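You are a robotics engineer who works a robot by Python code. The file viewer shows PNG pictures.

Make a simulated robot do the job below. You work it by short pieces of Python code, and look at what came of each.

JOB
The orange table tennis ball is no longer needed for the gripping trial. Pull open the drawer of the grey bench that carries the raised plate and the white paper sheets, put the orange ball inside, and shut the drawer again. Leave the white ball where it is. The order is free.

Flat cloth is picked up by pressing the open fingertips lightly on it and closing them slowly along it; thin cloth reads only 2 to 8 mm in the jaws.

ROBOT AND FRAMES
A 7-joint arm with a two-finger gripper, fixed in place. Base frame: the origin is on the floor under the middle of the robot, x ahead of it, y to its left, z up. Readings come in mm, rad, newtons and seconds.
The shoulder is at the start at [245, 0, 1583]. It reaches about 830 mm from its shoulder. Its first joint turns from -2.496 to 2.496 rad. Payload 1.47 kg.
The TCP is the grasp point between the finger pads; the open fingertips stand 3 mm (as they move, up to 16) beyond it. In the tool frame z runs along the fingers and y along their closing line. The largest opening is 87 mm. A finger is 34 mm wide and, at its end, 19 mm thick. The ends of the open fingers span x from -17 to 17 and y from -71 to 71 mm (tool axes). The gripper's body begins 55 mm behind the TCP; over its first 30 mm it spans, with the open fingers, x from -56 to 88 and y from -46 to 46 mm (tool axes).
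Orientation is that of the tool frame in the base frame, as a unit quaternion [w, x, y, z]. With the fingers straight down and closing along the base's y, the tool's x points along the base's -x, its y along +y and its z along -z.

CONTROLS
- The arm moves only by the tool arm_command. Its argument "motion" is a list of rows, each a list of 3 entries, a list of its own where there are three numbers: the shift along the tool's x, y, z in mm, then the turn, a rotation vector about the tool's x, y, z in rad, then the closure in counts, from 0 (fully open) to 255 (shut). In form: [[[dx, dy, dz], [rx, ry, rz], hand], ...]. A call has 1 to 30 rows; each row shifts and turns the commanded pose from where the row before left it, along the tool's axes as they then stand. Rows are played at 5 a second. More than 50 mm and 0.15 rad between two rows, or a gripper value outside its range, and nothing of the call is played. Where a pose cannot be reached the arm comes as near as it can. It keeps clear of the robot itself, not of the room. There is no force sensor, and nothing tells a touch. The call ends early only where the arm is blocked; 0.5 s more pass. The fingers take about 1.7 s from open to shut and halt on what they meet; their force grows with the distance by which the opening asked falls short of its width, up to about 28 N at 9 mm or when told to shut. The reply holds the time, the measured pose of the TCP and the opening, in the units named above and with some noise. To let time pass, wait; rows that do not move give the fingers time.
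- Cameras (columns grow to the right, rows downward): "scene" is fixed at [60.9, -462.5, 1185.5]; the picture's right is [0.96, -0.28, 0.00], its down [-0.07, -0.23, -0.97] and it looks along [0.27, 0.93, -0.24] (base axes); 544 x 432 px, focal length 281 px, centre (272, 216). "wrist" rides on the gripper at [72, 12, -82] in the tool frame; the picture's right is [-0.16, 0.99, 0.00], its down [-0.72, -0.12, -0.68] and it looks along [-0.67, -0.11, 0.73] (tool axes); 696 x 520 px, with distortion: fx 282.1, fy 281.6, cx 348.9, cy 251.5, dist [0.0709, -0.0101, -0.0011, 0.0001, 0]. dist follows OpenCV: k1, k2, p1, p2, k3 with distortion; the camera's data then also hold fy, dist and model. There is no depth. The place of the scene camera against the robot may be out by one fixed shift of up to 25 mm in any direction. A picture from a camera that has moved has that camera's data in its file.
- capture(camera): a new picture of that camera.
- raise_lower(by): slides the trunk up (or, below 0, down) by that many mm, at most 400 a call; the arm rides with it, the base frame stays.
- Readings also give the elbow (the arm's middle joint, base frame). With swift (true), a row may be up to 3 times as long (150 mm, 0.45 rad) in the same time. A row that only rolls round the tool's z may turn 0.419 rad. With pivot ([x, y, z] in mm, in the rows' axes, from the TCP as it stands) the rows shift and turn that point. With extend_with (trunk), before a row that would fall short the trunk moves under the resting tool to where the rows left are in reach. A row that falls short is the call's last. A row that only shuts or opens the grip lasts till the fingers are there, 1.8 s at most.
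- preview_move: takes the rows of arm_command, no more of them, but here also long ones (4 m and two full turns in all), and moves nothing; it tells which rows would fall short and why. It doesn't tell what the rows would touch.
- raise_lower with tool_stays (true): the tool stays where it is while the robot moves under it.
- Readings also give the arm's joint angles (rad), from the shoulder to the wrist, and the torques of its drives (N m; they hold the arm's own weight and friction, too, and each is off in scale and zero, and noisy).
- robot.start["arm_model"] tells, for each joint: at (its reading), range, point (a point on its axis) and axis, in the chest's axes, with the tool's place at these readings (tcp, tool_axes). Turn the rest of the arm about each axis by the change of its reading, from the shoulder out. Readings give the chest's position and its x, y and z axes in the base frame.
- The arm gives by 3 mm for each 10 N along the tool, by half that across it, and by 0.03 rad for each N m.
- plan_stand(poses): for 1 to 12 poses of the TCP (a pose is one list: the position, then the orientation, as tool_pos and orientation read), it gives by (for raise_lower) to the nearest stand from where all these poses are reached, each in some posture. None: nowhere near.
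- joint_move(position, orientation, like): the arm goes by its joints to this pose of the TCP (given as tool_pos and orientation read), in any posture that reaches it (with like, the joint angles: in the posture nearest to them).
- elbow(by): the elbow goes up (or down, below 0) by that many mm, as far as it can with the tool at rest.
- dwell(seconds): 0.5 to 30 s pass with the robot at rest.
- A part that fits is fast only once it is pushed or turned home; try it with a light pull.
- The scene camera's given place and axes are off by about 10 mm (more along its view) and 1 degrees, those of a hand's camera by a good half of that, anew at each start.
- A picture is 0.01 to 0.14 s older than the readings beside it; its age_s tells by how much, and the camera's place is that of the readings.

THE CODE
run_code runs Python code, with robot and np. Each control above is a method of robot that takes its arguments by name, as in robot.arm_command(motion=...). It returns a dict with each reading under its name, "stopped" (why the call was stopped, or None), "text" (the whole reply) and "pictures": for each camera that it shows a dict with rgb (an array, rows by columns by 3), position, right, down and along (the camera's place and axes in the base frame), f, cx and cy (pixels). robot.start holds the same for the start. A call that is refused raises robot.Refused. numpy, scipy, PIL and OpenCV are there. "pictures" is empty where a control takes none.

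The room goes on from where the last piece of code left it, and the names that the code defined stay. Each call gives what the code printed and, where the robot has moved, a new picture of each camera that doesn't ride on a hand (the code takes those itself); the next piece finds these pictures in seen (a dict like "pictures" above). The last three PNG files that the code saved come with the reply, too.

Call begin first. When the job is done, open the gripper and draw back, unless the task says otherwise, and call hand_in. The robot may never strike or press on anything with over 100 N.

Request:
begin()

```text
The code runs in /workdir/runs/start0.
clock: 0.0
tool_pos: [408.3, 130.7, 1058.5]
orientation: [0.0, -0.001, 1.0, 0.0]
grip_width: 86.9
joint angles: [-0.806, -0.045, -0.41, 0.63, -0.965, -0.686, 0.066]
joint torques: [0.22, 5.02, 0.21, 1.16, -0.02, -0.05, 0.0]
elbow: [249.6, 119.7, 1242.6]
trunk travel left (down, up): [-873.0, 367.0]
chest position: [-0.1, 0.1, 1497.2]
chest axes: [[1.0, 0.0, 0.0], [0.0, 1.0, 0.0], [0.0, 0.0, 1.0]]
at 0 s; pictures: scene
```

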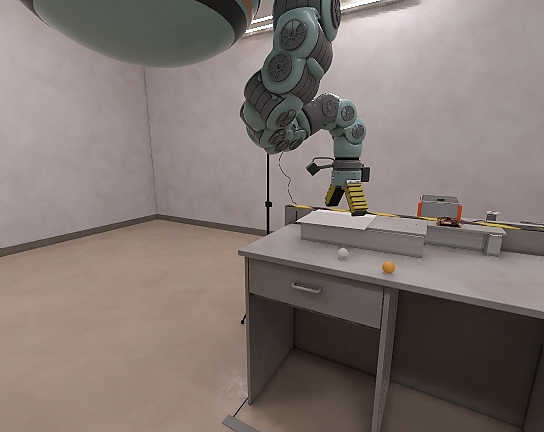

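```python
from PIL import Image
import cv2, json
print(robot.start.keys())
print(robot.start['arm_model'])
r=robot.capture(camera='wrist')
w=r['pictures']['wrist']
print({k:v for k,v in w.items() if k!='rgb'})
Image.fromarray(w['rgb']).save('w.png')
s=robot.start['pictures']['scene']
print({k:v for k,v in s.items() if k!='rgb'})
Image.fromarray(s['rgb'][150:432,220:544]).resize((324*4,282*4),Image.BICUBIC).save('s.png')
```

```text
dict_keys(['stopped', 'text', 'clock', 'tool_pos', 'orientation', 'grip_width', 'joint angles', 'joint torques', 'elbow', 'trunk travel left (down, up)', 'chest position', 'chest axes', 'pictures', 'arm_model'])
{'at': [-0.80564, -0.04503, -0.41068, 0.62954, -0.96429, -0.68661, 0.06702], 'range': [[-2.46091, 2.46091], [-0.41888, 0.64577], [-0.62832, 0.62832], [-0.29671, 0.64577], [-2.86234, 2.86234], [-0.68068, 0.68068], [-3.00197, 3.00197]], 'point': [[245.0, 0.0, 85.0], [240.6, -4.6, -93.7], [218.7, -0.3, -182.9], [248.9, 120.6, -255.8], [290.3, 123.4, -233.8], [408.4, 131.3, -256.7], [408.4, 131.3, -316.7]], 'axis': [[0.0, 0.0, -1.0], [2.1639, -2.0778, 0.0], [-1.3726, -1.4295, 0.2692], [1.6927, -2.1717, -2.9015], [0.8809, 0.0592, 0.4696], [0.2011, -2.9933, 0.0003], [-0.0002, -0.0001, -1.0]], 'slides': [False, False, False, False, False, False, False], 'tcp': [408.3, 131.3, -439.1], 'tool_axes': [[-1.0, -0.0001, 0.0002], [-0.0001, 1.0, -0.0001], [-0.0002, -0.0001, -1.0]]}
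{'position': array([ 335.5,  142.7, 1138. ]), 'right': array([ 1.576e-01,  9.875e-01, -1.000e-04]), 'down': array([ 0.723 , -0.1154,  0.6811]), 'along': array([ 0.6725, -0.1073, -0.7322]), 'f': 282.1, 'cx': 348.9, 'cy': 251.5, 'fy': 281.6, 'dist': array([ 0.0709, -0.0101, -0.0011,  0.0001,  0.    ]), 'model': 'radial', 'age_s': 0.028}
{'position': array([  60.9, -462.5, 1185.5]), 'right': array([ 0.9601, -0.2795,  0.    ]), 'down': array([-0.0659, -0.2262, -0.9718]), 'along': array([ 0.2716,  0.9331, -0.2356]), 'f': 281.2, 'cx': 272.0, 'cy': 216.0, 'age_s': 0.049}
at 0 s; pictures: w.png, s.png
```

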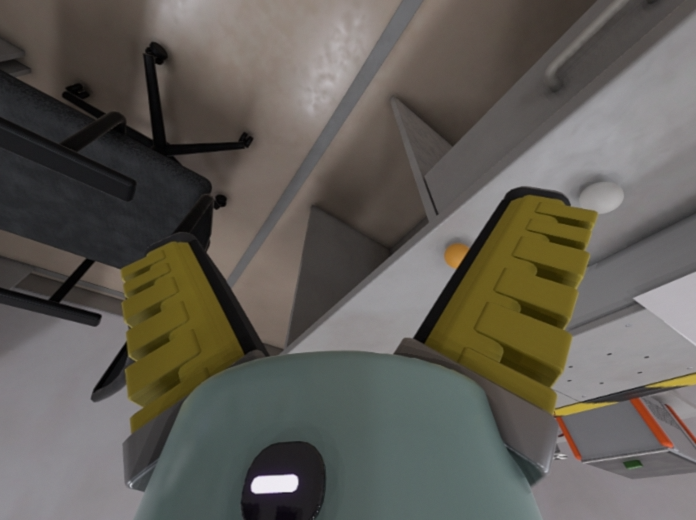

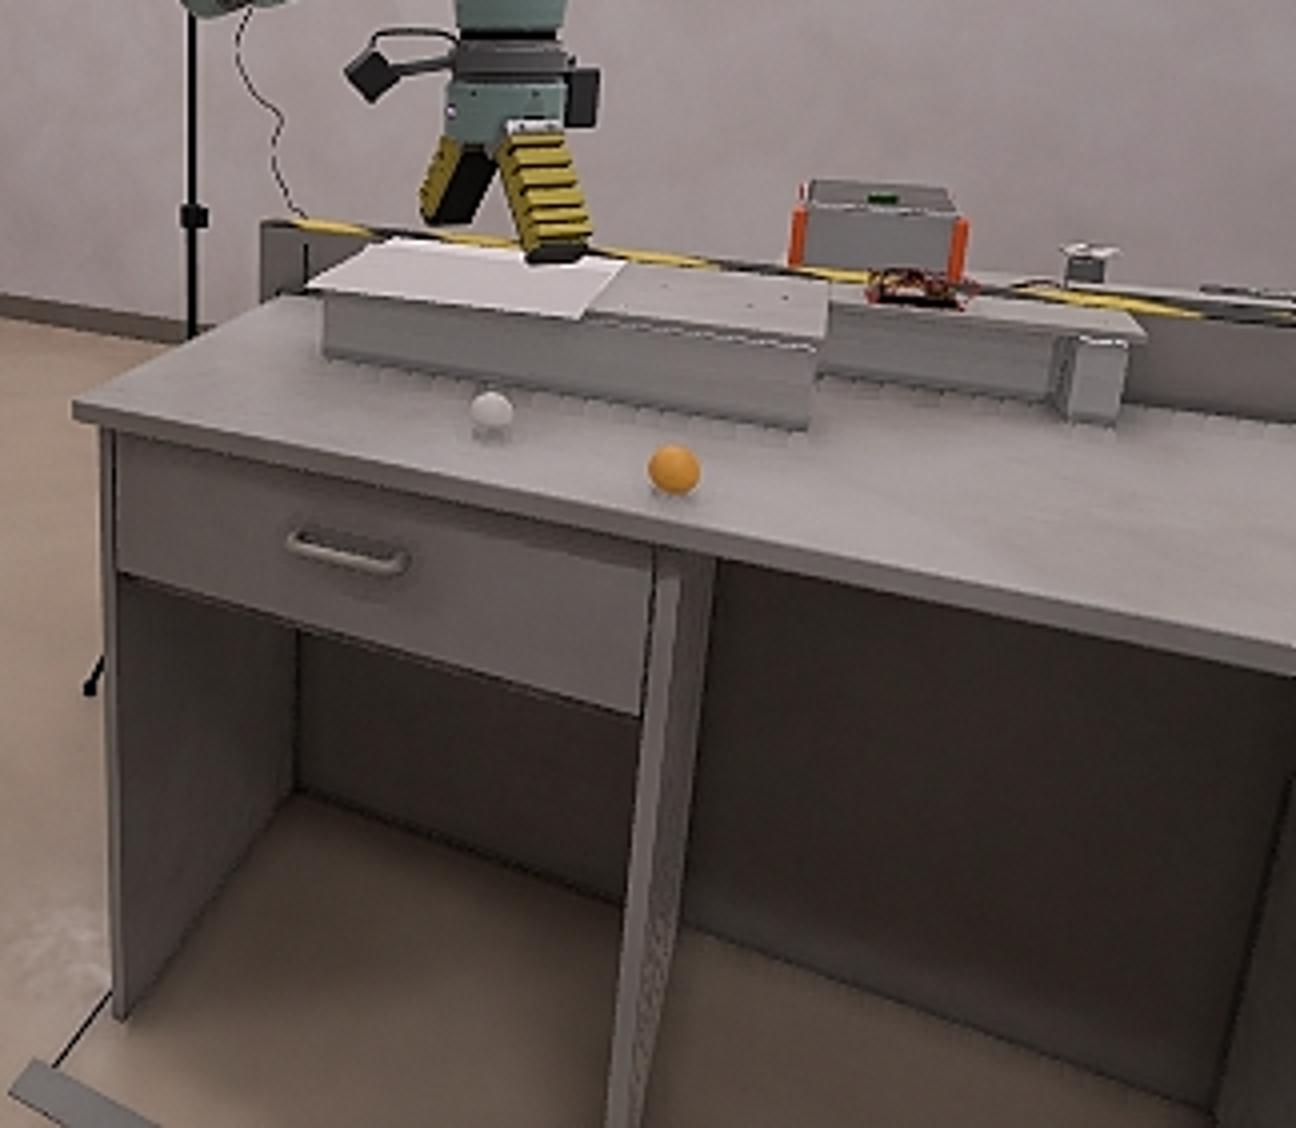

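```python
from scipy.spatial.transform import Rotation as Rot
np.set_printoptions(precision=3,suppress=True)
def ray(c,u,v):
    if 'dist' in c:
        K=np.array([[c['f'],0,c['cx']],[0,c['fy'],c['cy']],[0,0,1]])
        p=cv2.undistortPointsIter(np.array([[[u,v]]],float),K,np.array(c['dist'],float),None,None,(3,100,1e-9))[0,0]
    else: p=[(u-c['cx'])/c['f'],(v-c['cy'])/c['f']]
    d=p[0]*np.array(c['right'])+p[1]*np.array(c['down'])+np.array(c['along'])
    return np.array(c['position'],float),d/np.linalg.norm(d)
def proj(c,P):
    P=np.atleast_2d(P)-np.array(c['position'])
    X=np.stack([P@c['right'],P@c['down'],P@c['along']],1)
    K=np.array([[c['f'],0,c['cx']],[0,c.get('fy',c['f']),c['cy']],[0,0,1]])
    return cv2.projectPoints(X.astype(float),np.zeros(3),np.zeros(3),K,np.array(c.get('dist',np.zeros(5)),float))[0][:,0]
def tri(*obs):
    A=np.zeros((3,3));b=np.zeros(3);rs=[]
    for c,u,v in obs:
        o,d=ray(c,u,v);M=np.eye(3)-np.outer(d,d);A+=M;b+=M@o;rs.append((o,M))
    P=np.linalg.solve(A,b)
    return P,[round(float(np.linalg.norm(M@(P-o))),1) for o,M in rs]
def onz(c,u,v,z):
    o,d=ray(c,u,v);return o+d*(z-o[2])/d[2]
s0=s;w0=w
print('or',tri((s,388.5,267.3),(w,459,255)))
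print('wh',tri((s,342.8,252.7),(w,601,197)))
print('handle r',tri((s,320,291.5),(w,552,75)))
print('dr br',tri((s,380,328.5),(w,424,177)))
print('foot',tri((s,250,405),(w,392,97)))
for z in (830,850,870):
  print(z,[onz(s,u,v,z) for u,v in [(238.5,250.5),(544,312),(290,224)]])
```

```text
or (array([684.393, 271.732, 795.664]), [1.6, 1.6])
wh (array([612.618, 451.162, 787.761]), [1.6, 1.6])
handle r (array([489.058, 402.748, 666.624]), [9.1, 9.1])
dr br (array([660.159, 255.71 , 575.537]), [0.4, 0.4])
foot (array([332.272, 172.052, 551.834]), [163.0, 163.0])
830 [array([210.318, 477.921, 830.   ]), array([798.879, -95.625, 830.   ]), array([508.143, 764.746, 830.   ])]
850 [array([201.912, 425.014, 850.   ]), array([ 757.361, -116.265,  850.   ]), array([482.981, 695.702, 850.   ])]
870 [array([193.506, 372.107, 870.   ]), array([ 715.843, -136.905,  870.   ]), array([457.82 , 626.659, 870.   ])]
at 0 s; pictures: none, as the robot has not moved
```

```python
st=dict(robot.start)
def upd(r):
    global st
    if 'tool_pos' in r: st=r
    return r
def Rq(q): return Rot.from_quat([q[1],q[2],q[3],q[0]])
def qR(R):
    q=R.as_quat();return [float(q[3]),float(q[0]),float(q[1]),float(q[2])]
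def pose(): return np.array(st['tool_pos'],float),Rq(st['orientation'])
hand=0
def rows_to(P,R,h=None,step=40,astep=0.12,start=None):
    p0,R0=start or pose()
    P=np.array(P,float)
    rv=(R0.inv()*R).as_rotvec()
    n=max(1,int(np.ceil(max(np.linalg.norm(P-p0)/step,np.linalg.norm(rv)/astep))))
    rows=[]
    for i in range(n):
        Ri=R0*Rot.from_rotvec(rv*i/n)
        rows.append([Ri.inv().apply((P-p0)/n).tolist(),(rv/n).tolist(),int(hand if h is None else h)])
    return rows
def show(r):
    print('stopped',r['stopped'],'pos',r['tool_pos'],'q',r['orientation'],'w',r['grip_width'],'\n j',r['joint angles'],'elbow',r['elbow'],'\n tq',r['joint torques'],r['trunk travel left (down, up)'])
def go(P,R=None,step=40,astep=0.12,**kw):
    if R is None: R=pose()[1]
    rows=rows_to(P,R,step=step,astep=astep)
    for i in range(0,len(rows),30):
        r=upd(robot.arm_command(motion=rows[i:i+30],**kw))
        if r['stopped']: break
    show(r);return r
def ori(yaw,tilt,roll=0):
    # fingers down; tilt>0 swings fingers toward heading yaw; camera on the near/under side at roll 0
    R0=Rot.from_matrix(np.array([[-1,0,0],[0,1,0],[0,0,-1.]]))
    return Rot.from_euler('z',yaw,degrees=True)*Rot.from_euler('y',-tilt,degrees=True)*R0*Rot.from_euler('z',roll,degrees=True)
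def cap(name='w.png',scale=2,cam='wrist'):
    r=robot.capture(camera=cam);c=r['pictures'][cam]
    im=Image.fromarray(c['rgb']);im.resize((im.width*scale,im.height*scale),Image.BICUBIC).save(name);return c
R=ori(45,0)
print(robot.preview_move(motion=rows_to([380,280,1000],R))['text'])
```

```text
every row is in reach
at 0 s; pictures: scene
```

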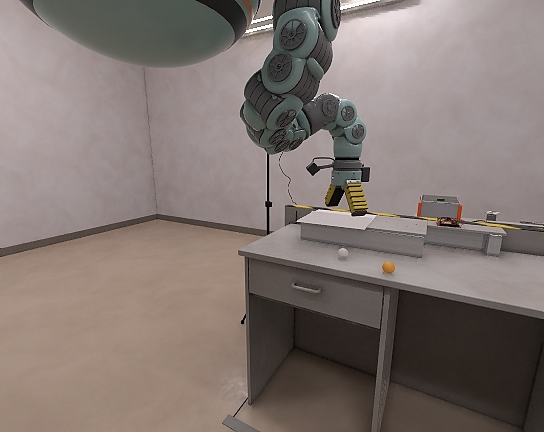

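```python
go([380,280,1000],ori(45,0));w1=cap()
```

```text
stopped None pos [379.2, 280.3, 997.7] q [0.001, -0.382, 0.924, -0.002] w 86.9 
 j [-0.641, 0.037, -0.459, 0.374, -0.92, -0.545, -0.08] elbow [253.2, 178.3, 1240.7] 
 tq [0.7, 7.19, -3.72, 1.7, 0.08, 0.03, -0.04] [-873.0, 367.0]
at 2 s; pictures: scene, w.png
```

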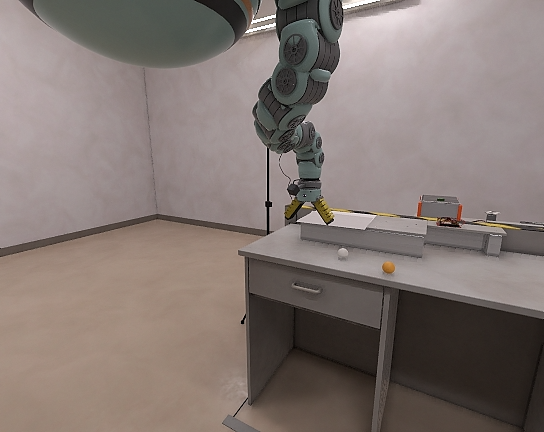

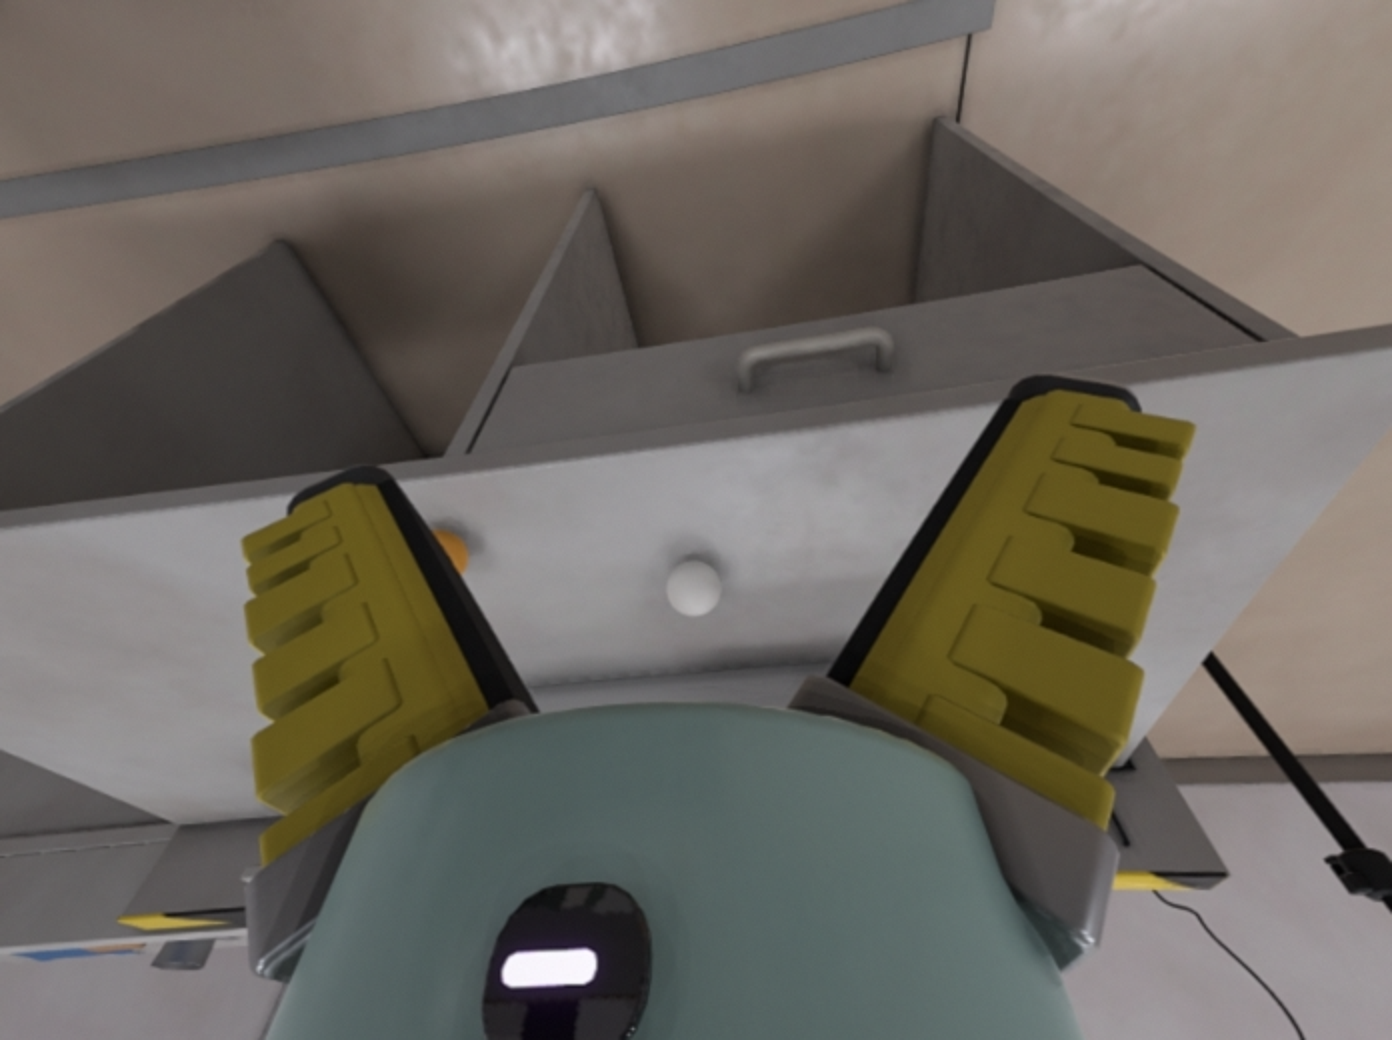

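```python
go([470,180,950],ori(45,0));w2=cap('w2.png')
go([330,330,920],ori(45,0));w3=cap('w3.png')
```

```text
stopped None pos [475.2, 180.8, 949.6] q [-0.001, -0.382, 0.924, 0.004] w 86.9 
 j [-0.283, 0.03, -0.297, 0.363, -0.583, -0.522, -0.433] elbow [327.8, 123.7, 1198.8] 
 tq [0.15, 7.43, -2.19, 2.4, -0.08, 0.01, -0.01] [-873.0, 367.0]
stopped None pos [325.5, 330.6, 922.3] q [0.001, -0.382, 0.924, 0.0] w 86.9 
 j [-0.515, 0.134, -0.403, 0.117, -0.81, -0.389, 0.51] elbow [287.2, 197.1, 1215.6] 
 tq [0.61, 5.97, -5.49, 1.58, 0.09, -0.03, -0.05] [-873.0, 367.0]
at 5 s; pictures: scene, w2.png, w3.png
```

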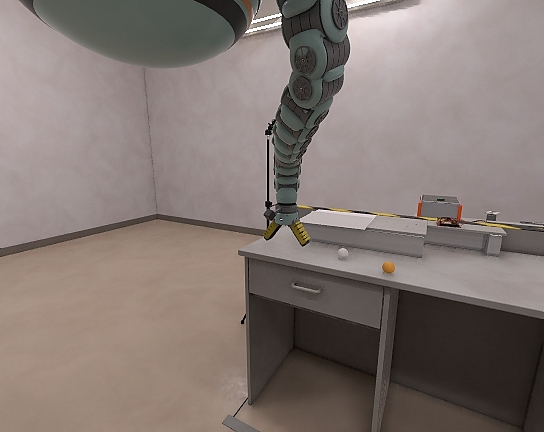

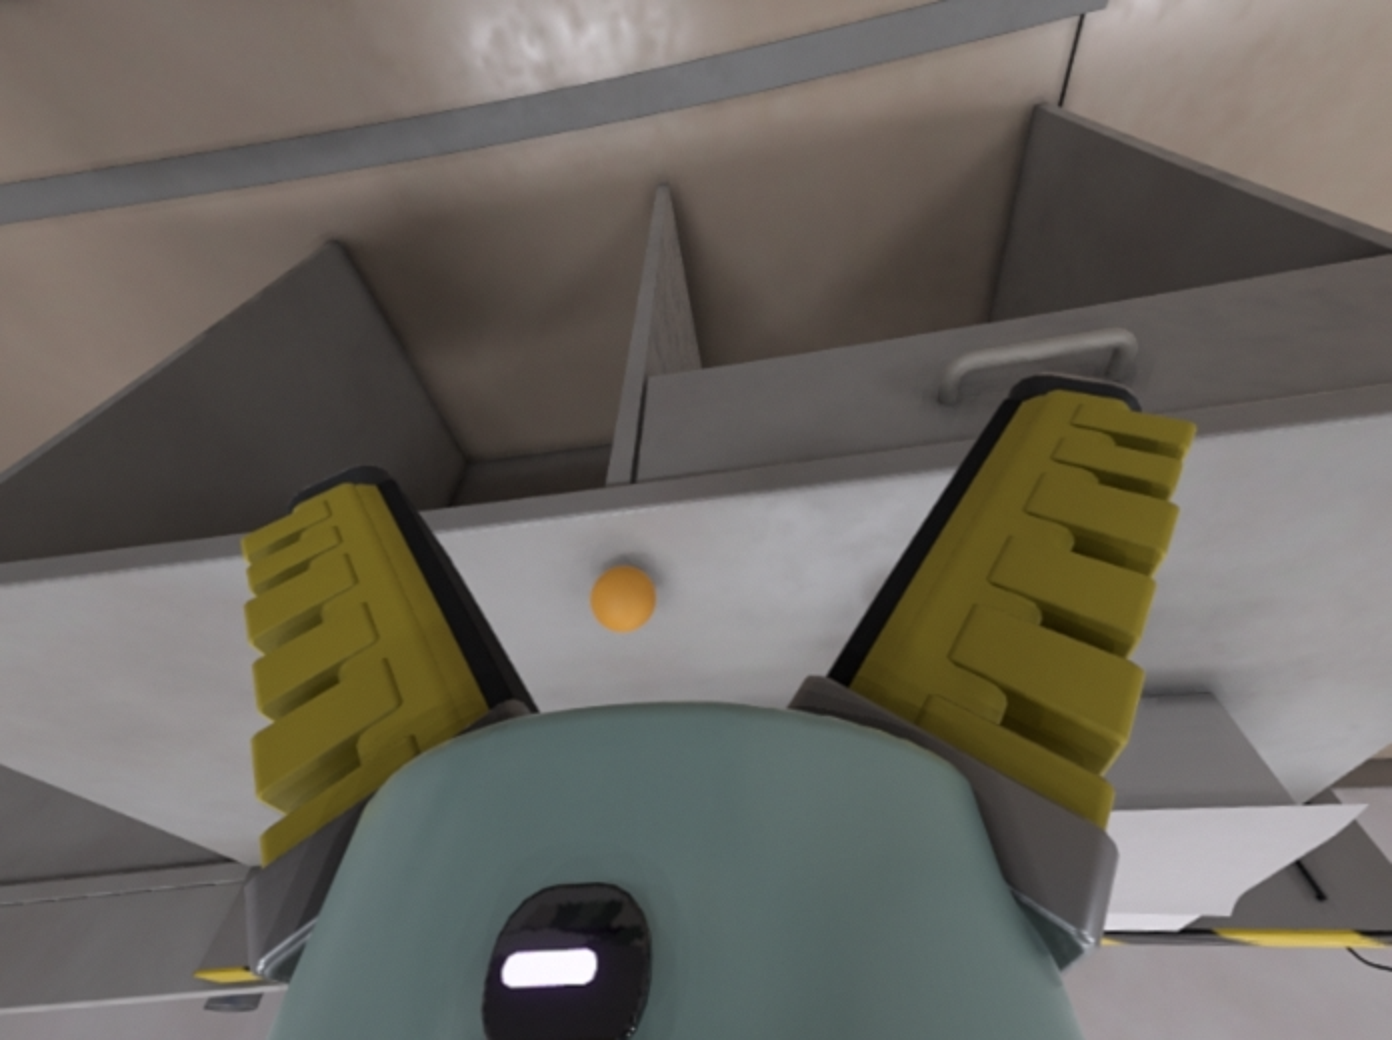

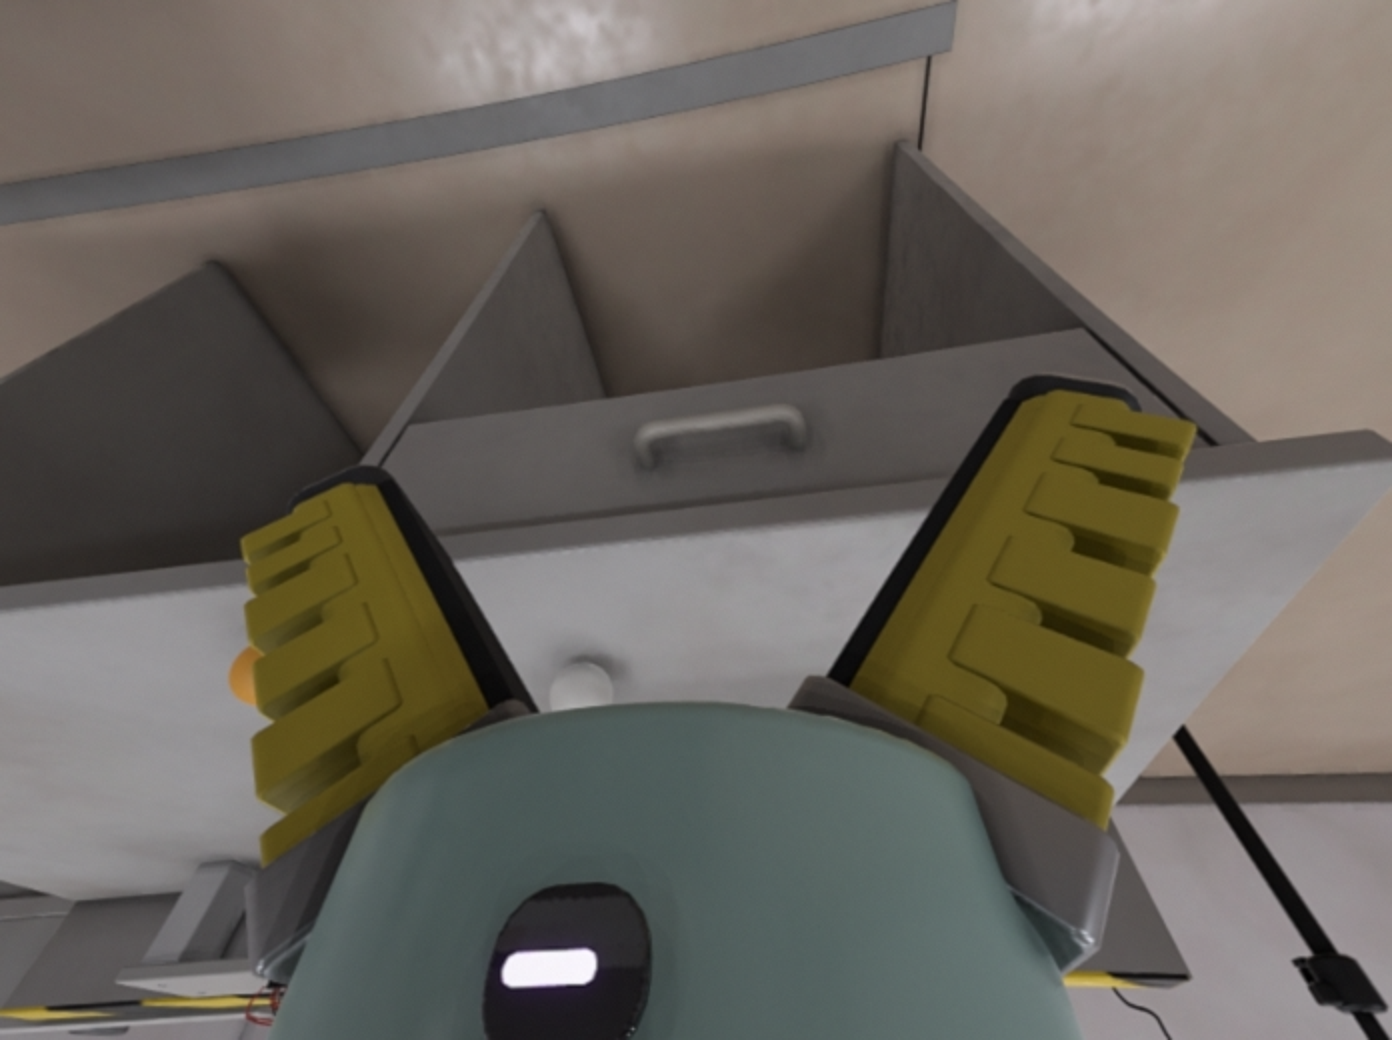

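```python
def T(*o): 
    P,e=tri(*[(c,(u-.5)/2,(v-.5)/2) for c,u,v in o]);print(P,e);return P
print('handle foot R');hfR=T((w1,746,386),(w2,947,398),(w3,646,463))
print('handle foot L');hfL=T((w1,884,366),(w3,797,443))
print('handle bend R');hbR=T((w1,749,358),(w2,955,367),(w3,647,433))
print('handle bend L');hbL=T((w1,882,335),(w2,1128,339),(w3,793,413))
print('dr bottom R');dR=T((w1,513,367),(w2,648,377),(w3,408,426))
print('dr bottom L');dL=T((w1,1141,265),(w3,1082,327))
print('feet');f1=T((w1,591,188),(w2,663,184),(w3,541,210));f2=T((w1,942,117),(w2,1043,102),(w3,903,140));f0=T((w1,280,239),(w2,334,240),(w3,213,260))
print('white');T((w1,693,588),(w3,582,690),(w0,1202,394))
print('orange');T((w2,623,598),(w1,441,557),(w3,259,677),(w0,918,510))
for a,b in[(dR,dL),(f0,f2),(hbR,hbL)]:
    d=b-a;print(np.degrees(np.arctan2(d[1],d[0]))-90,np.linalg.norm(d))
```

```text
handle foot R
[484.867 400.587 697.927] [1.0, 0.5, 0.7]
handle foot L
[410.471 471.364 701.063] [0.4, 0.4]
handle bend R
[468.142 390.402 690.519] [1.1, 0.7, 0.4]
handle bend L
[396.028 454.548 697.834] [1.5, 0.8, 0.8]
dr bottom R
[640.44 252.5  599.81] [0.5, 0.4, 0.6]
dr bottom L
[261.315 614.629 618.777] [0.1, 0.1]
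feet
[648.906 246.708  -5.016] [1.7, 0.5, 1.2]
[246.089 640.518  12.9  ] [0.7, 1.0, 1.7]
[1049.299 -152.302   -1.689] [1.7, 0.9, 1.1]
white
[589.764 427.215 813.416] [0.5, 1.3, 0.7]
orange
[656.4   261.217 823.174] [1.5, 4.7, 2.7, 1.2]
46.31342785862512 524.6260122148187
45.372973463702834 1128.681916717767
48.346974525419085 96.79190360663429
at 5 s; pictures: none, as the robot has not moved
```

```python
yaw=45.5
n=np.array([np.cos(np.radians(yaw)),np.sin(np.radians(yaw)),0]);t=np.array([-n[1],n[0],0]);Z=np.array([0,0,1.])
H=np.array([432,422,694.])
for tilt in (90,75,60):
  for roll in (90,-90):
    R=ori(yaw,tilt,roll)
    ps=[list(map(float,H-n*d))+qR(R) for d in (0,100,200,300,360)]
    try:
        r=robot.plan_stand(poses=ps);print(tilt,roll,r['text'])
    except Exception as e: print(e)
print('chair base',onz(w0,160,150,100),'seat',onz(w0,205,185,480),'arm',onz(w0,130,188,680),onz(w0,0,130,680), 'back',onz(w0,100,395,900))
```

```text
90 90 by: -500.0
90 -90 by: -500.0
75 90 by: -400.0
75 -90 by: -400.0
60 90 by: -300.0
60 -90 by: -300.0
chair base [ 677.802 -613.353  100.   ] seat [ 651.203 -281.97   480.   ] arm [ 543.012 -284.116  680.   ] [ 429.349 -400.795  680.   ] back [ 861.595 -441.191  900.   ]
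at 5 s; pictures: scene
```

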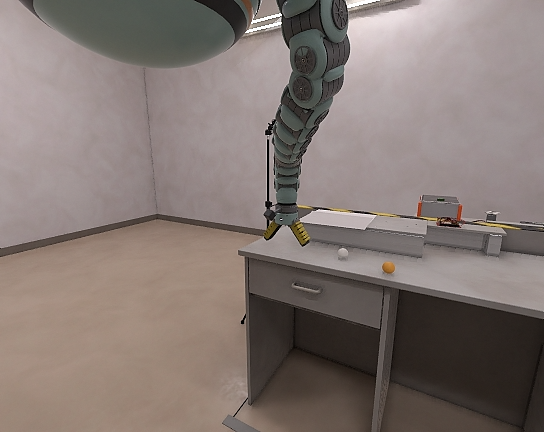

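```python
am=robot.start['arm_model']
def fk(q,chest):
    Rr=Rot.identity();tr=np.zeros(3);pts=[]
    for i in range(7):
        p=np.array(am['point'][i]);a=np.array(am['axis'][i])
        pts.append(Rr.apply(p)+tr)
        Ri=Rot.from_rotvec(a*(q[i]-am['at'][i]))
        tr=Rr.apply(p-Ri.apply(p))+tr;Rr=Rr*Ri
    pts.append(Rr.apply(am['tcp'])+tr)
    return np.array(pts)+chest,Rr*Rot.from_matrix(np.array(am['tool_axes']).T)
pts,Rr=fk(st['joint angles'],np.array(st['chest position']));print(pts,qR(Rr),st['tool_pos'],st['orientation'])
for roll in (90,-90):
  for P in ([290,280,1150],[290,280,1190],[330,320,1190]):
    R=ori(yaw,88,roll)
    print(roll,P,robot.preview_move(motion=rows_to(P,R))['text'])
```

```text
[[ 245.2     -1.2   1582.5  ]
 [ 239.666   -4.346 1403.8  ]
 [ 261.112   29.366 1320.985]
 [ 344.664  146.82  1312.799]
 [ 356.611  188.315 1294.327]
 [ 372.56   242.544 1187.841]
 [ 372.77   242.555 1127.841]
 [ 373.14   242.507 1005.442]] [0.0016252609170926363, -0.38102260694938256, 0.9245640375133032, -0.0006870644418003319] [325.5, 330.6, 922.3] [0.001, -0.382, 0.924, 0.0]
90 [290, 280, 1150] every row is in reach
90 [290, 280, 1190] every row is in reach
90 [330, 320, 1190] every row is in reach
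-90 [290, 280, 1150] every row is in reach
-90 [290, 280, 1190] every row is in reach
-90 [330, 320, 1190] every row is in reach
at 5 s; pictures: scene
```

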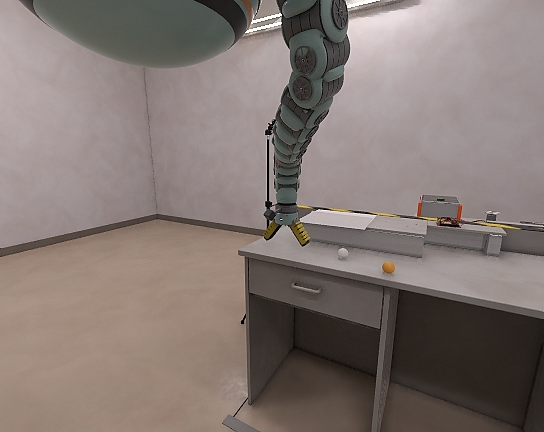

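```python
for roll in (90,-90): print(roll,ori(yaw,88,roll).as_matrix()[:,0]@t)
roll=90 if ori(yaw,88,90).as_matrix()[:,0]@t>0 else -90
RH=ori(yaw,88,roll)
go([290,280,1190],RH);w4=cap()
```

```text
90 1.0
-90 -1.0
stopped None pos [289.9, 277.5, 1188.2] q [0.264, 0.272, 0.666, 0.642] w 86.9 
 j [-1.962, -0.145, -0.499, 0.506, 0.576, 0.264, 0.192] elbow [127.6, -31.7, 1222.6] 
 tq [0.65, 3.85, -0.07, 2.64, -1.3, 0.18, 0.05] [-873.0, 367.0]
at 10 s; pictures: scene, w.png
```

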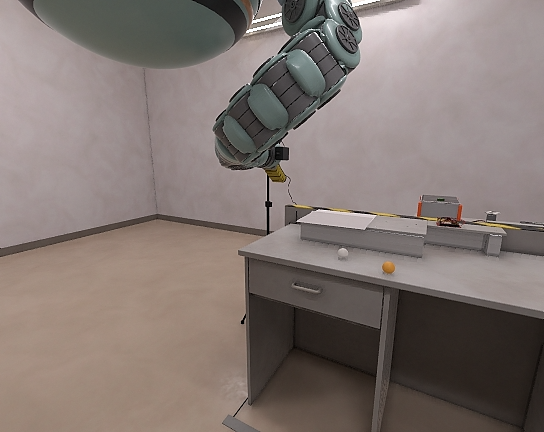

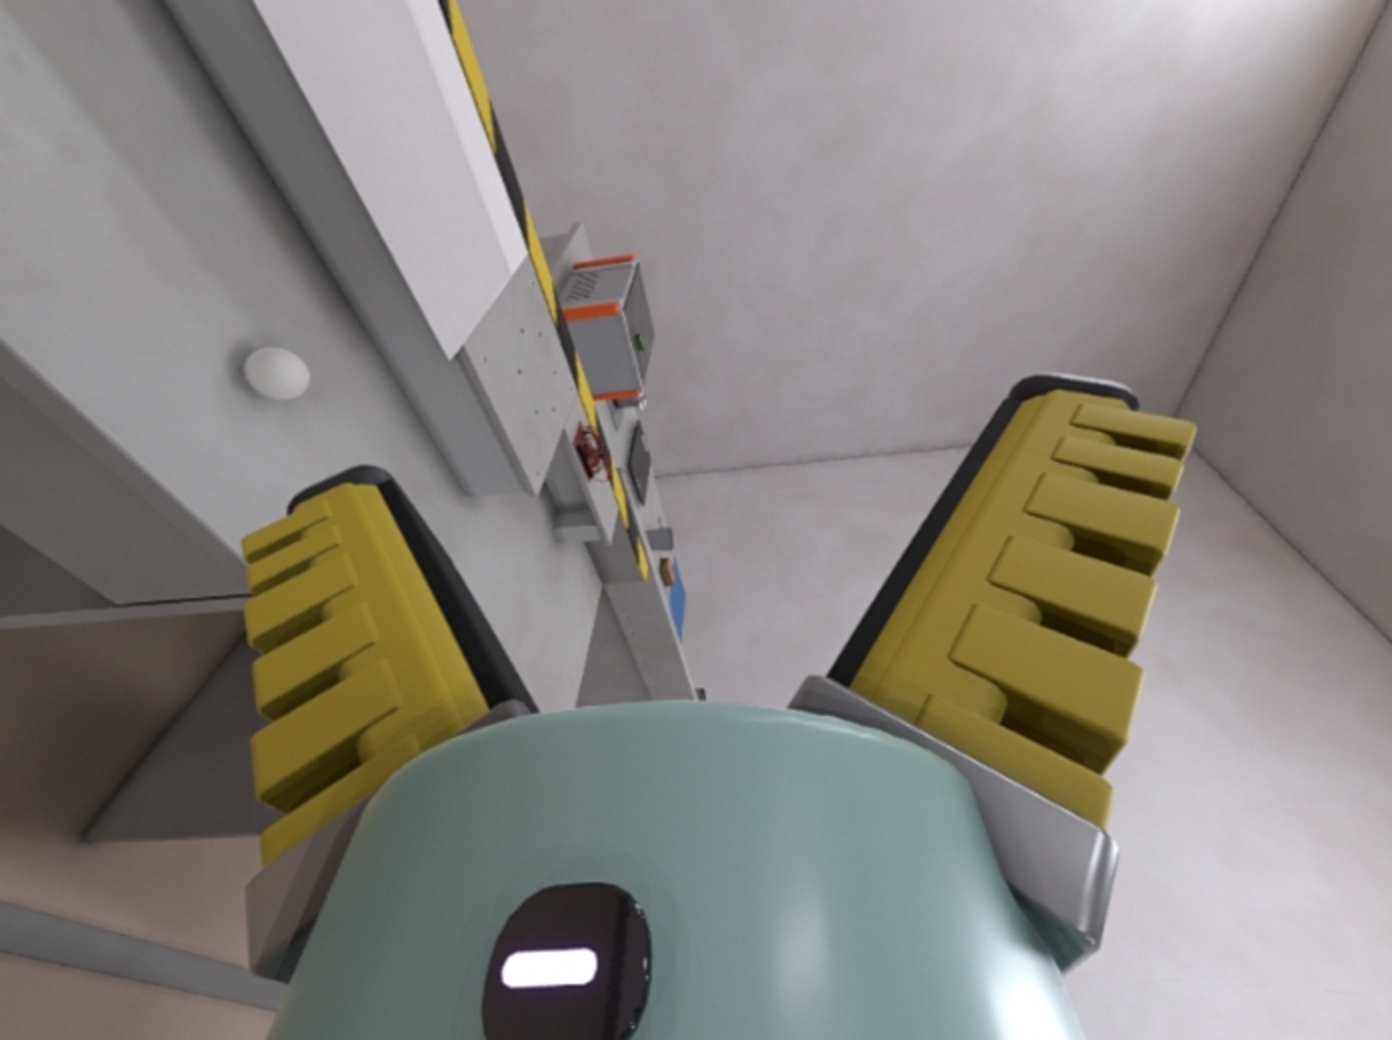

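```python
for dz in (470,500,530):
    a=H+Z*dz;b=a-n*330
    rows=rows_to(a,RH)+rows_to(b,RH,start=(a,RH))
    print(dz,robot.preview_move(motion=rows)['text'])
r=upd(robot.raise_lower(by=-300));show(r);w5=cap()
```

```text
470 every row is in reach
500 every row is in reach
530 would fall short: row 14, 15 (row 14: joint 1, 3 at its end (1 is at the shoulder); short by 25.0 mm and 0.0 rad; the last pose is in reach with the trunk moved by 50.0 mm; with extend_with the robot looks for a place from which the rows are in reach)
stopped None pos [290.1, 278.9, 889.9] q [0.265, 0.272, 0.667, 0.642] w 86.9 
 j [-1.951, -0.145, -0.494, 0.503, 0.581, 0.264, 0.197] elbow [132.0, -28.9, 923.2] 
 tq [0.22, 3.79, -0.3, 2.6, -1.32, 0.17, 0.02] [-573.0, 667.0]
at 14 s; pictures: scene, w.png
```

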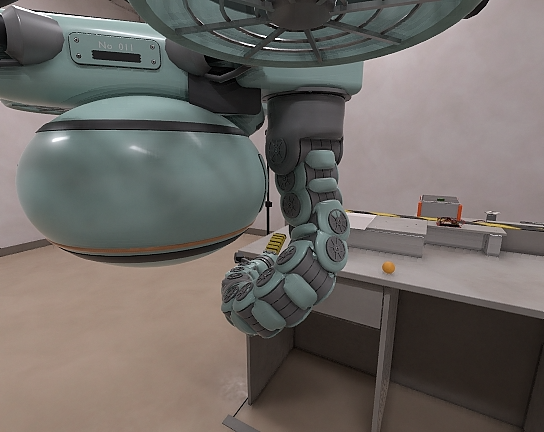

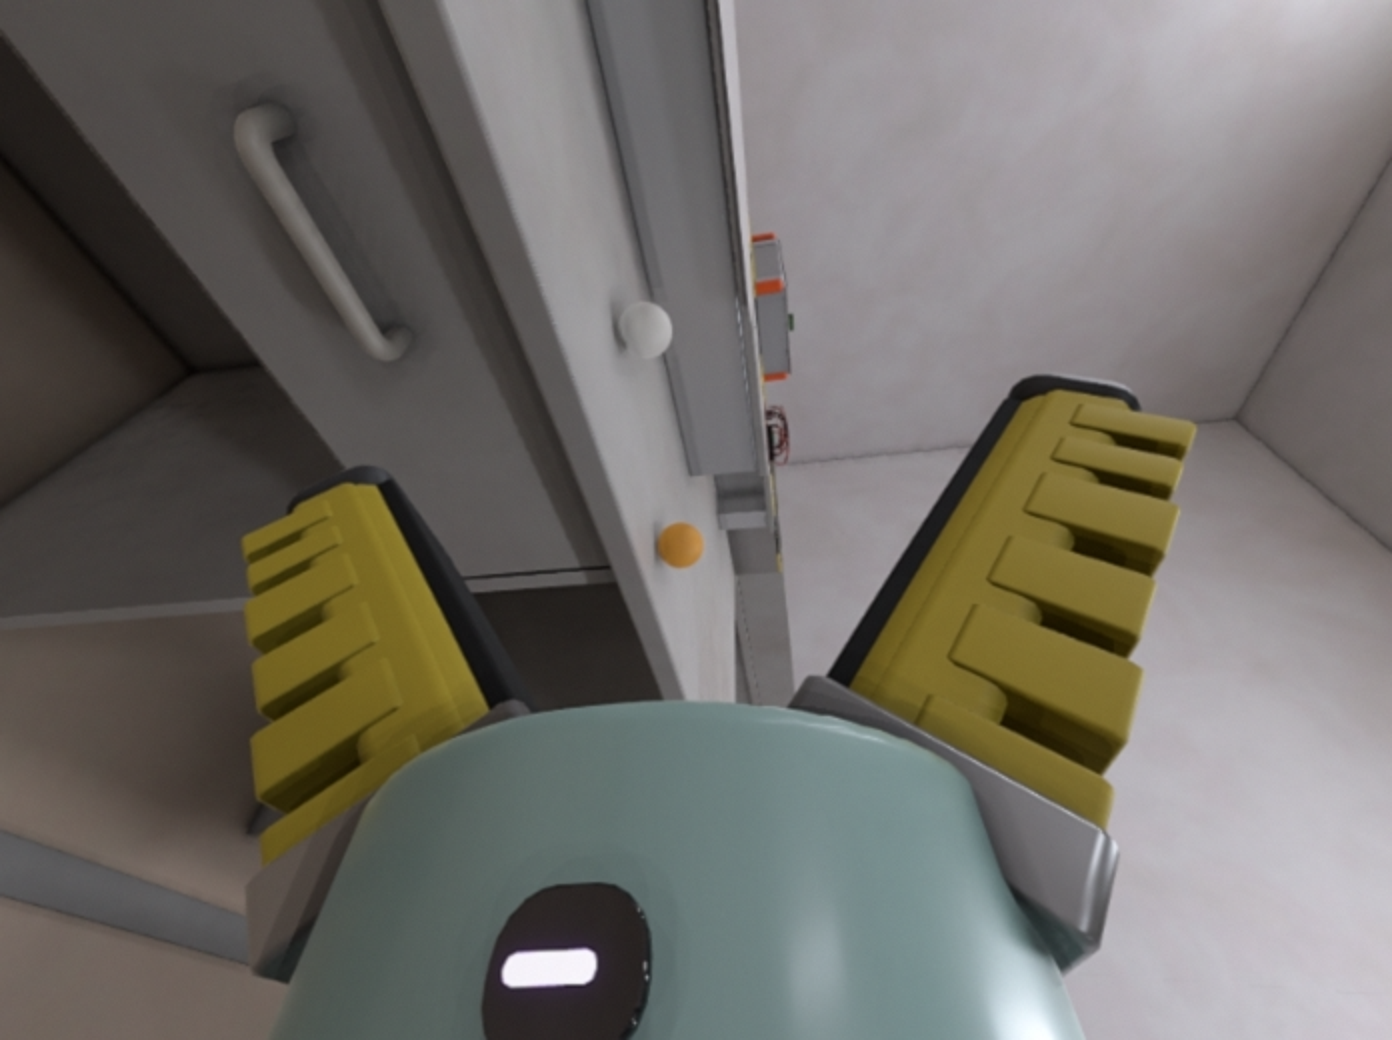

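```python
r=upd(robot.raise_lower(by=-170));show(r);w6=cap('w2.png')
go(H-n*100+Z*0,RH);w7=cap('w3.png')
```

```text
stopped None pos [290.1, 278.4, 720.5] q [0.265, 0.272, 0.667, 0.642] w 86.9 
 j [-1.941, -0.147, -0.489, 0.501, 0.579, 0.265, 0.206] elbow [127.2, -31.0, 754.4] 
 tq [0.66, 3.39, -0.17, 2.63, -1.23, 0.17, 0.05] [-403.0, 837.0]
stopped None pos [360.6, 352.3, 692.2] q [0.26, 0.271, 0.666, 0.645] w 86.9 
 j [-1.36, -0.087, -0.323, 0.431, 0.747, 0.159, 0.239] elbow [158.2, 55.0, 722.8] 
 tq [0.75, 5.34, -1.35, 3.65, -0.82, 0.2, -0.04] [-403.0, 837.0]
at 18 s; pictures: scene, w2.png, w3.png
```

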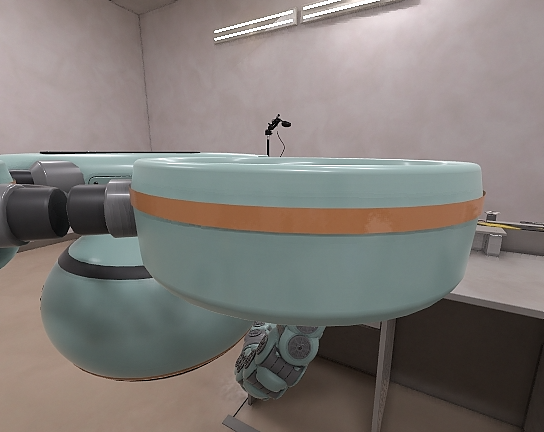

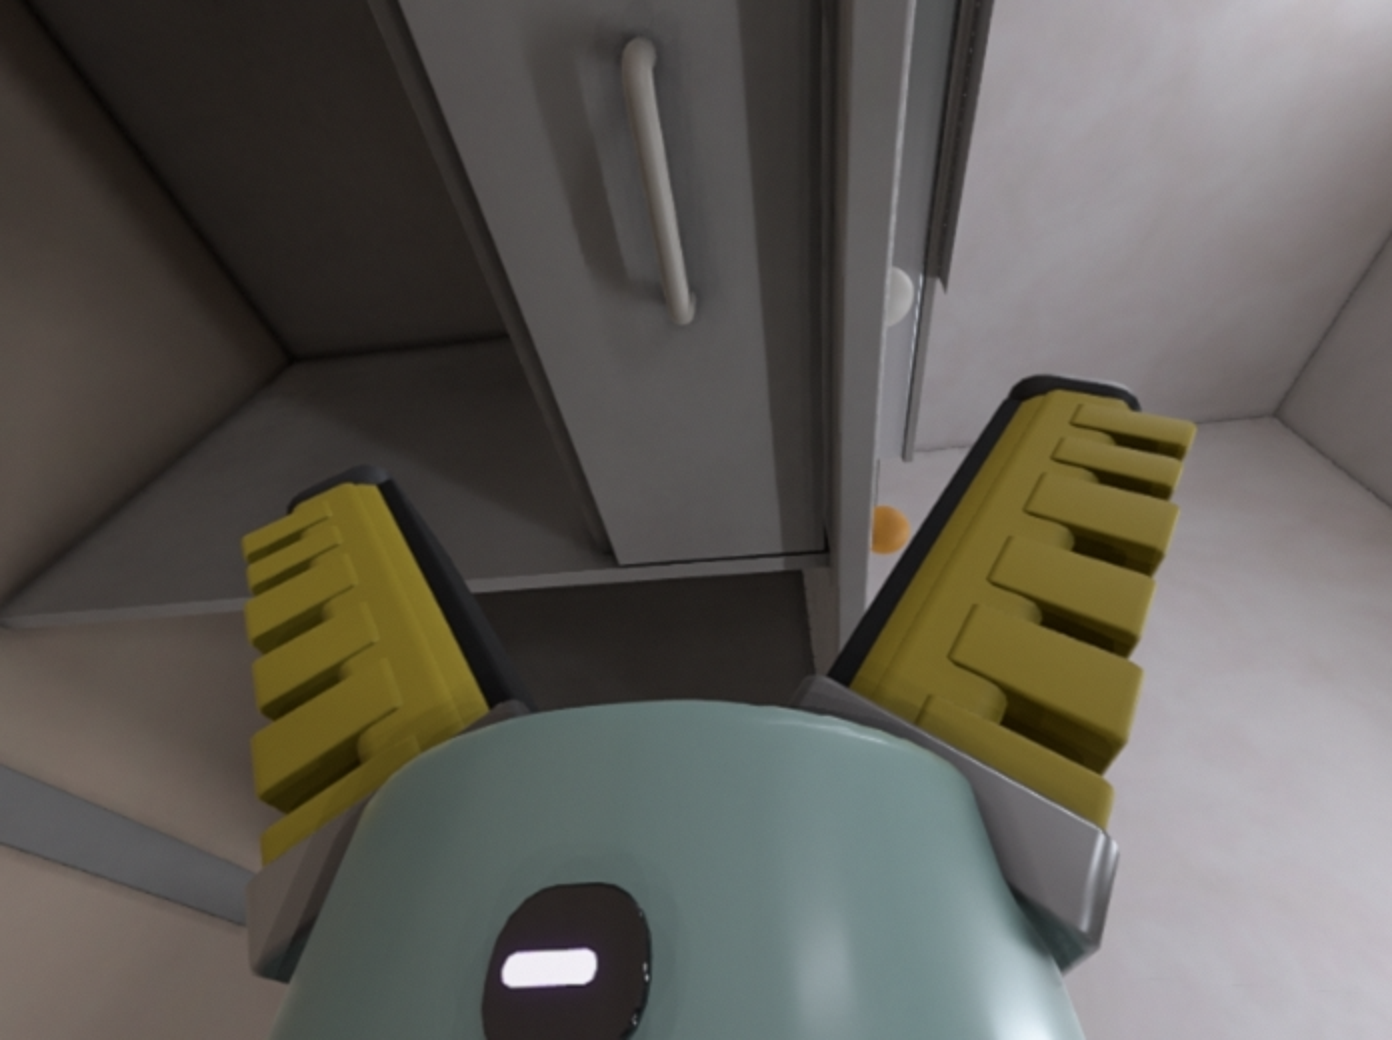

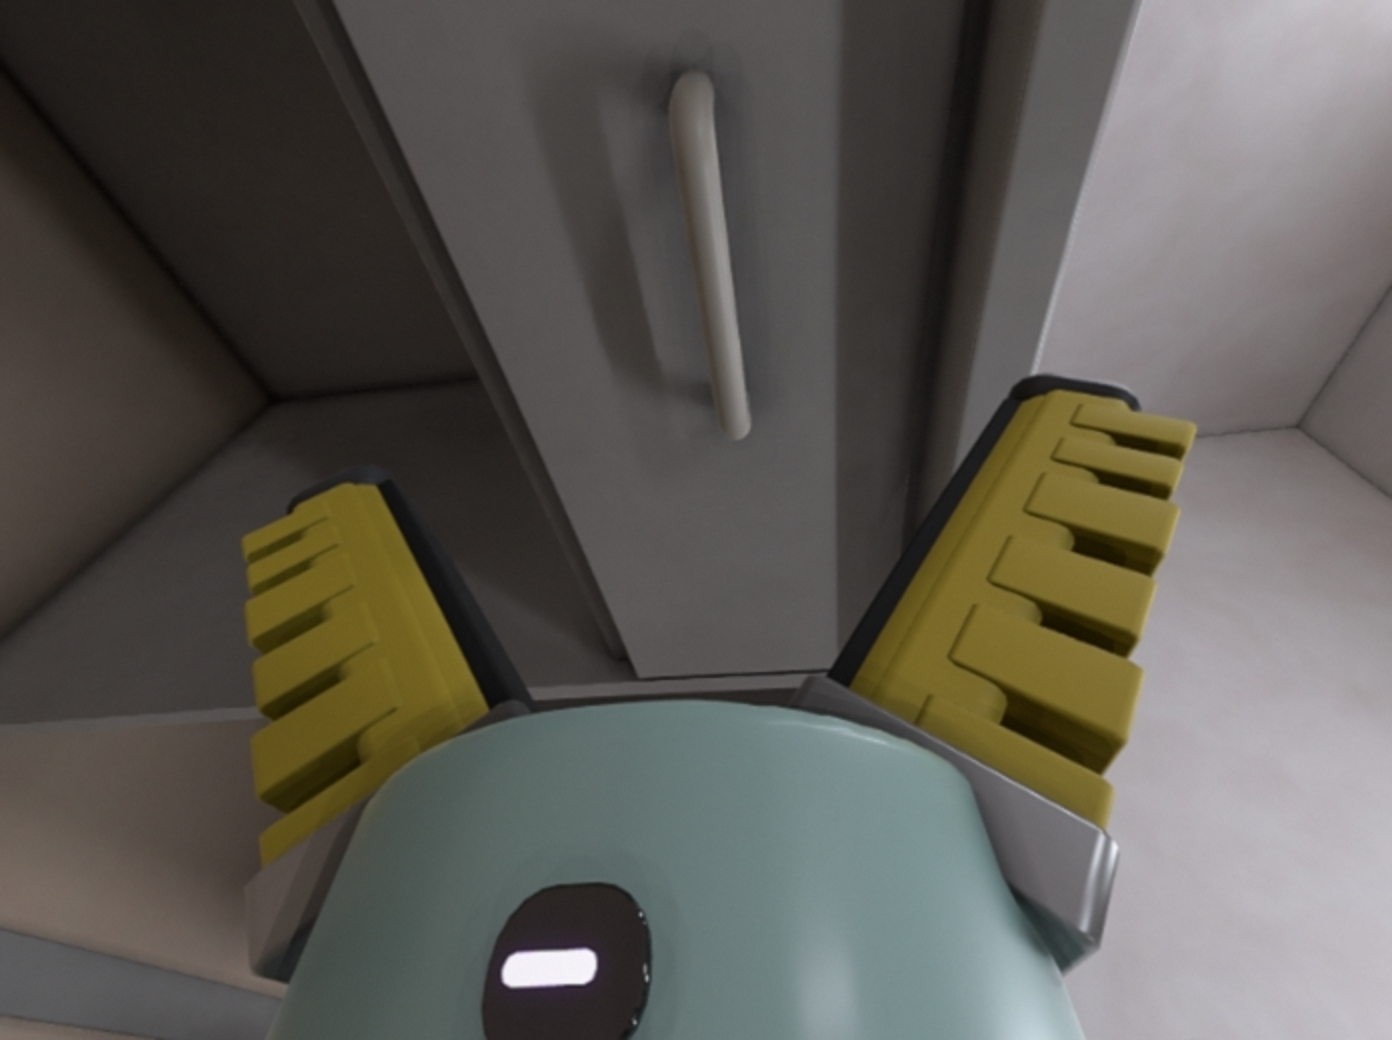

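```python
from scipy.optimize import least_squares
views={'0':w0,'1':w1,'2':w2,'3':w3,'4':w4,'5':w5,'6':w6,'7':w7}
obs={
'white':{'0':(1202,394),'1':(693,588),'3':(582,690),'4':(277,373),'5':(645,330)},
'orange':{'2':(623,598),'5':(680,544),'6':(885,529)},
'dR':{'0':(848,354),'1':(513,367),'2':(648,377),'3':(408,426),'4':(113,603),'6':(618,565),'7':(638,678)},
'dL':{'1':(1141,265),'3':(1082,327)},
'f1':{'0':(784,194),'1':(591,188),'2':(663,184),'3':(541,210)},
'f0':{'0':(626,410),'1':(280,239),'2':(334,240),'3':(213,260),'4':(82,838),'5':(248,831)},
'f2':{'1':(942,117),'2':(1043,102),'3':(903,140)},
'tape':{'1':(992,28),'2':(1106,6),'3':(951,50)},
'ceil':{'4':(1178,418),'5':(1238,418),'6':(1277,416),'7':(1299,428)},
'back':{'5':(190,372),'6':(291,360),'7':(273,400)},
'hfR':{'1':(746,386),'2':(947,398),'3':(646,463),'5':(399,340),'6':(686,305)},
'hfL':{'1':(884,366),'3':(797,443),'5':(278,122),'6':(640,54)},
}
def adj(c,m,e=np.zeros(6)):
    M=np.stack([c['right'],c['down'],c['along']],1)
    M2=M@Rot.from_rotvec(m[3:6]+e[3:]).as_matrix()
    d=dict(c);d['position']=c['position']+M@(m[:3]+e[:3]);d['right'],d['down'],d['along']=M2.T
    return d
def bundle():
    names=list(obs);vs=list(views)
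    P0=np.array([tri(*[(views[k],(u-.5)/2,(v-.5)/2) for k,(u,v) in obs[nm].items()])[0] for nm in names])
    def f(x):
        m=x[:6];E=x[6:6+6*len(vs)].reshape(-1,6);P=dict(zip(names,x[6+6*len(vs):].reshape(-1,3)))
        cs={k:adj(views[k],m,E[i]) for i,k in enumerate(vs)}
        res=[m[:3]/4,m[3:]/0.008,(E[:,:3]/0.7).ravel(),(E[:,3:]/0.002).ravel()]
        for nm in names:
            for k,uv in obs[nm].items(): res.append((proj(cs[k],P[nm])[0]-(np.array(uv)-.5)/2)/0.8)
        res.append(np.array([P[k][2]/3 for k in('f0','f1','f2','tape')]+[P['dR'][2]-P['dL'][2],P['hfR'][2]-P['hfL'][2],P['white'][2]-P['orange'][2]]))
        return np.concatenate(res)
    x0=np.concatenate([np.zeros(6+6*len(vs)),P0.ravel()])
    sol=least_squares(f,x0,x_scale='jac',loss='soft_l1')
    x=sol.x;P=dict(zip(names,x[6+6*len(vs):].reshape(-1,3)))
    print('cost',sol.cost,'mount',x[:3],np.degrees(x[3:6]))
    E=x[6:6+6*len(vs)].reshape(-1,6)
    for nm in names:
        print(nm,P[nm],'n,t',round(P[nm]@n,1),round(P[nm]@t,1),[round(float(np.linalg.norm(proj(adj(views[k],x[:6],E[vs.index(k)]),P[nm])[0]-(np.array(uv)-.5)/2)),1) for k,uv in obs[nm].items()])
    return x[:6],P
mount,PP=bundle()
```

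```text
cost 18.465845867392133 mount [-0.063 -2.618 -2.67 ] [-0.224 -0.276 -0.104]
white [585.972 423.256 817.369] n,t 712.6 -121.3 [0.9, 0.7, 1.7, 1.7, 0.6]
orange [663.557 261.171 817.539] n,t 651.4 -290.2 [0.6, 0.5, 0.9]
dR [643.345 249.055 597.578] n,t 628.6 -284.3 [0.8, 0.3, 0.4, 0.6, 0.4, 0.3, 0.3]
dL [260.179 628.973 597.595] n,t 631.0 255.3 [0.1, 0.1]
f1 [652.412 241.857  -0.299] n,t 629.8 -295.8 [0.5, 0.3, 0.1, 0.7]
f0 [1054.17  -158.143   -0.046] n,t 626.1 -862.7 [0.9, 0.7, 0.1, 0.3, 0.2, 0.7]
f2 [249.526 641.456   0.022] n,t 632.4 271.6 [0.2, 0.2, 0.1]
tape [147.601 613.644  -0.113] n,t 541.1 324.8 [0.2, 0.2, 0.2]
ceil [3919.561  659.298 3508.38 ] n,t 3217.5 -2333.5 [2.4, 0.3, 0.3, 0.3]
back [990.63  590.732  -4.086] n,t 1115.7 -292.5 [0.3, 0.2, 0.1]
hfR [486.955 399.235 692.786] n,t 626.1 -67.5 [0.6, 1.4, 1.1, 1.4, 1.4]
hfL [413.671 474.013 692.393] n,t 628.0 37.2 [0.5, 0.3, 0.8, 0.9]
at 18 s; pictures: none, as the robot has not moved
```

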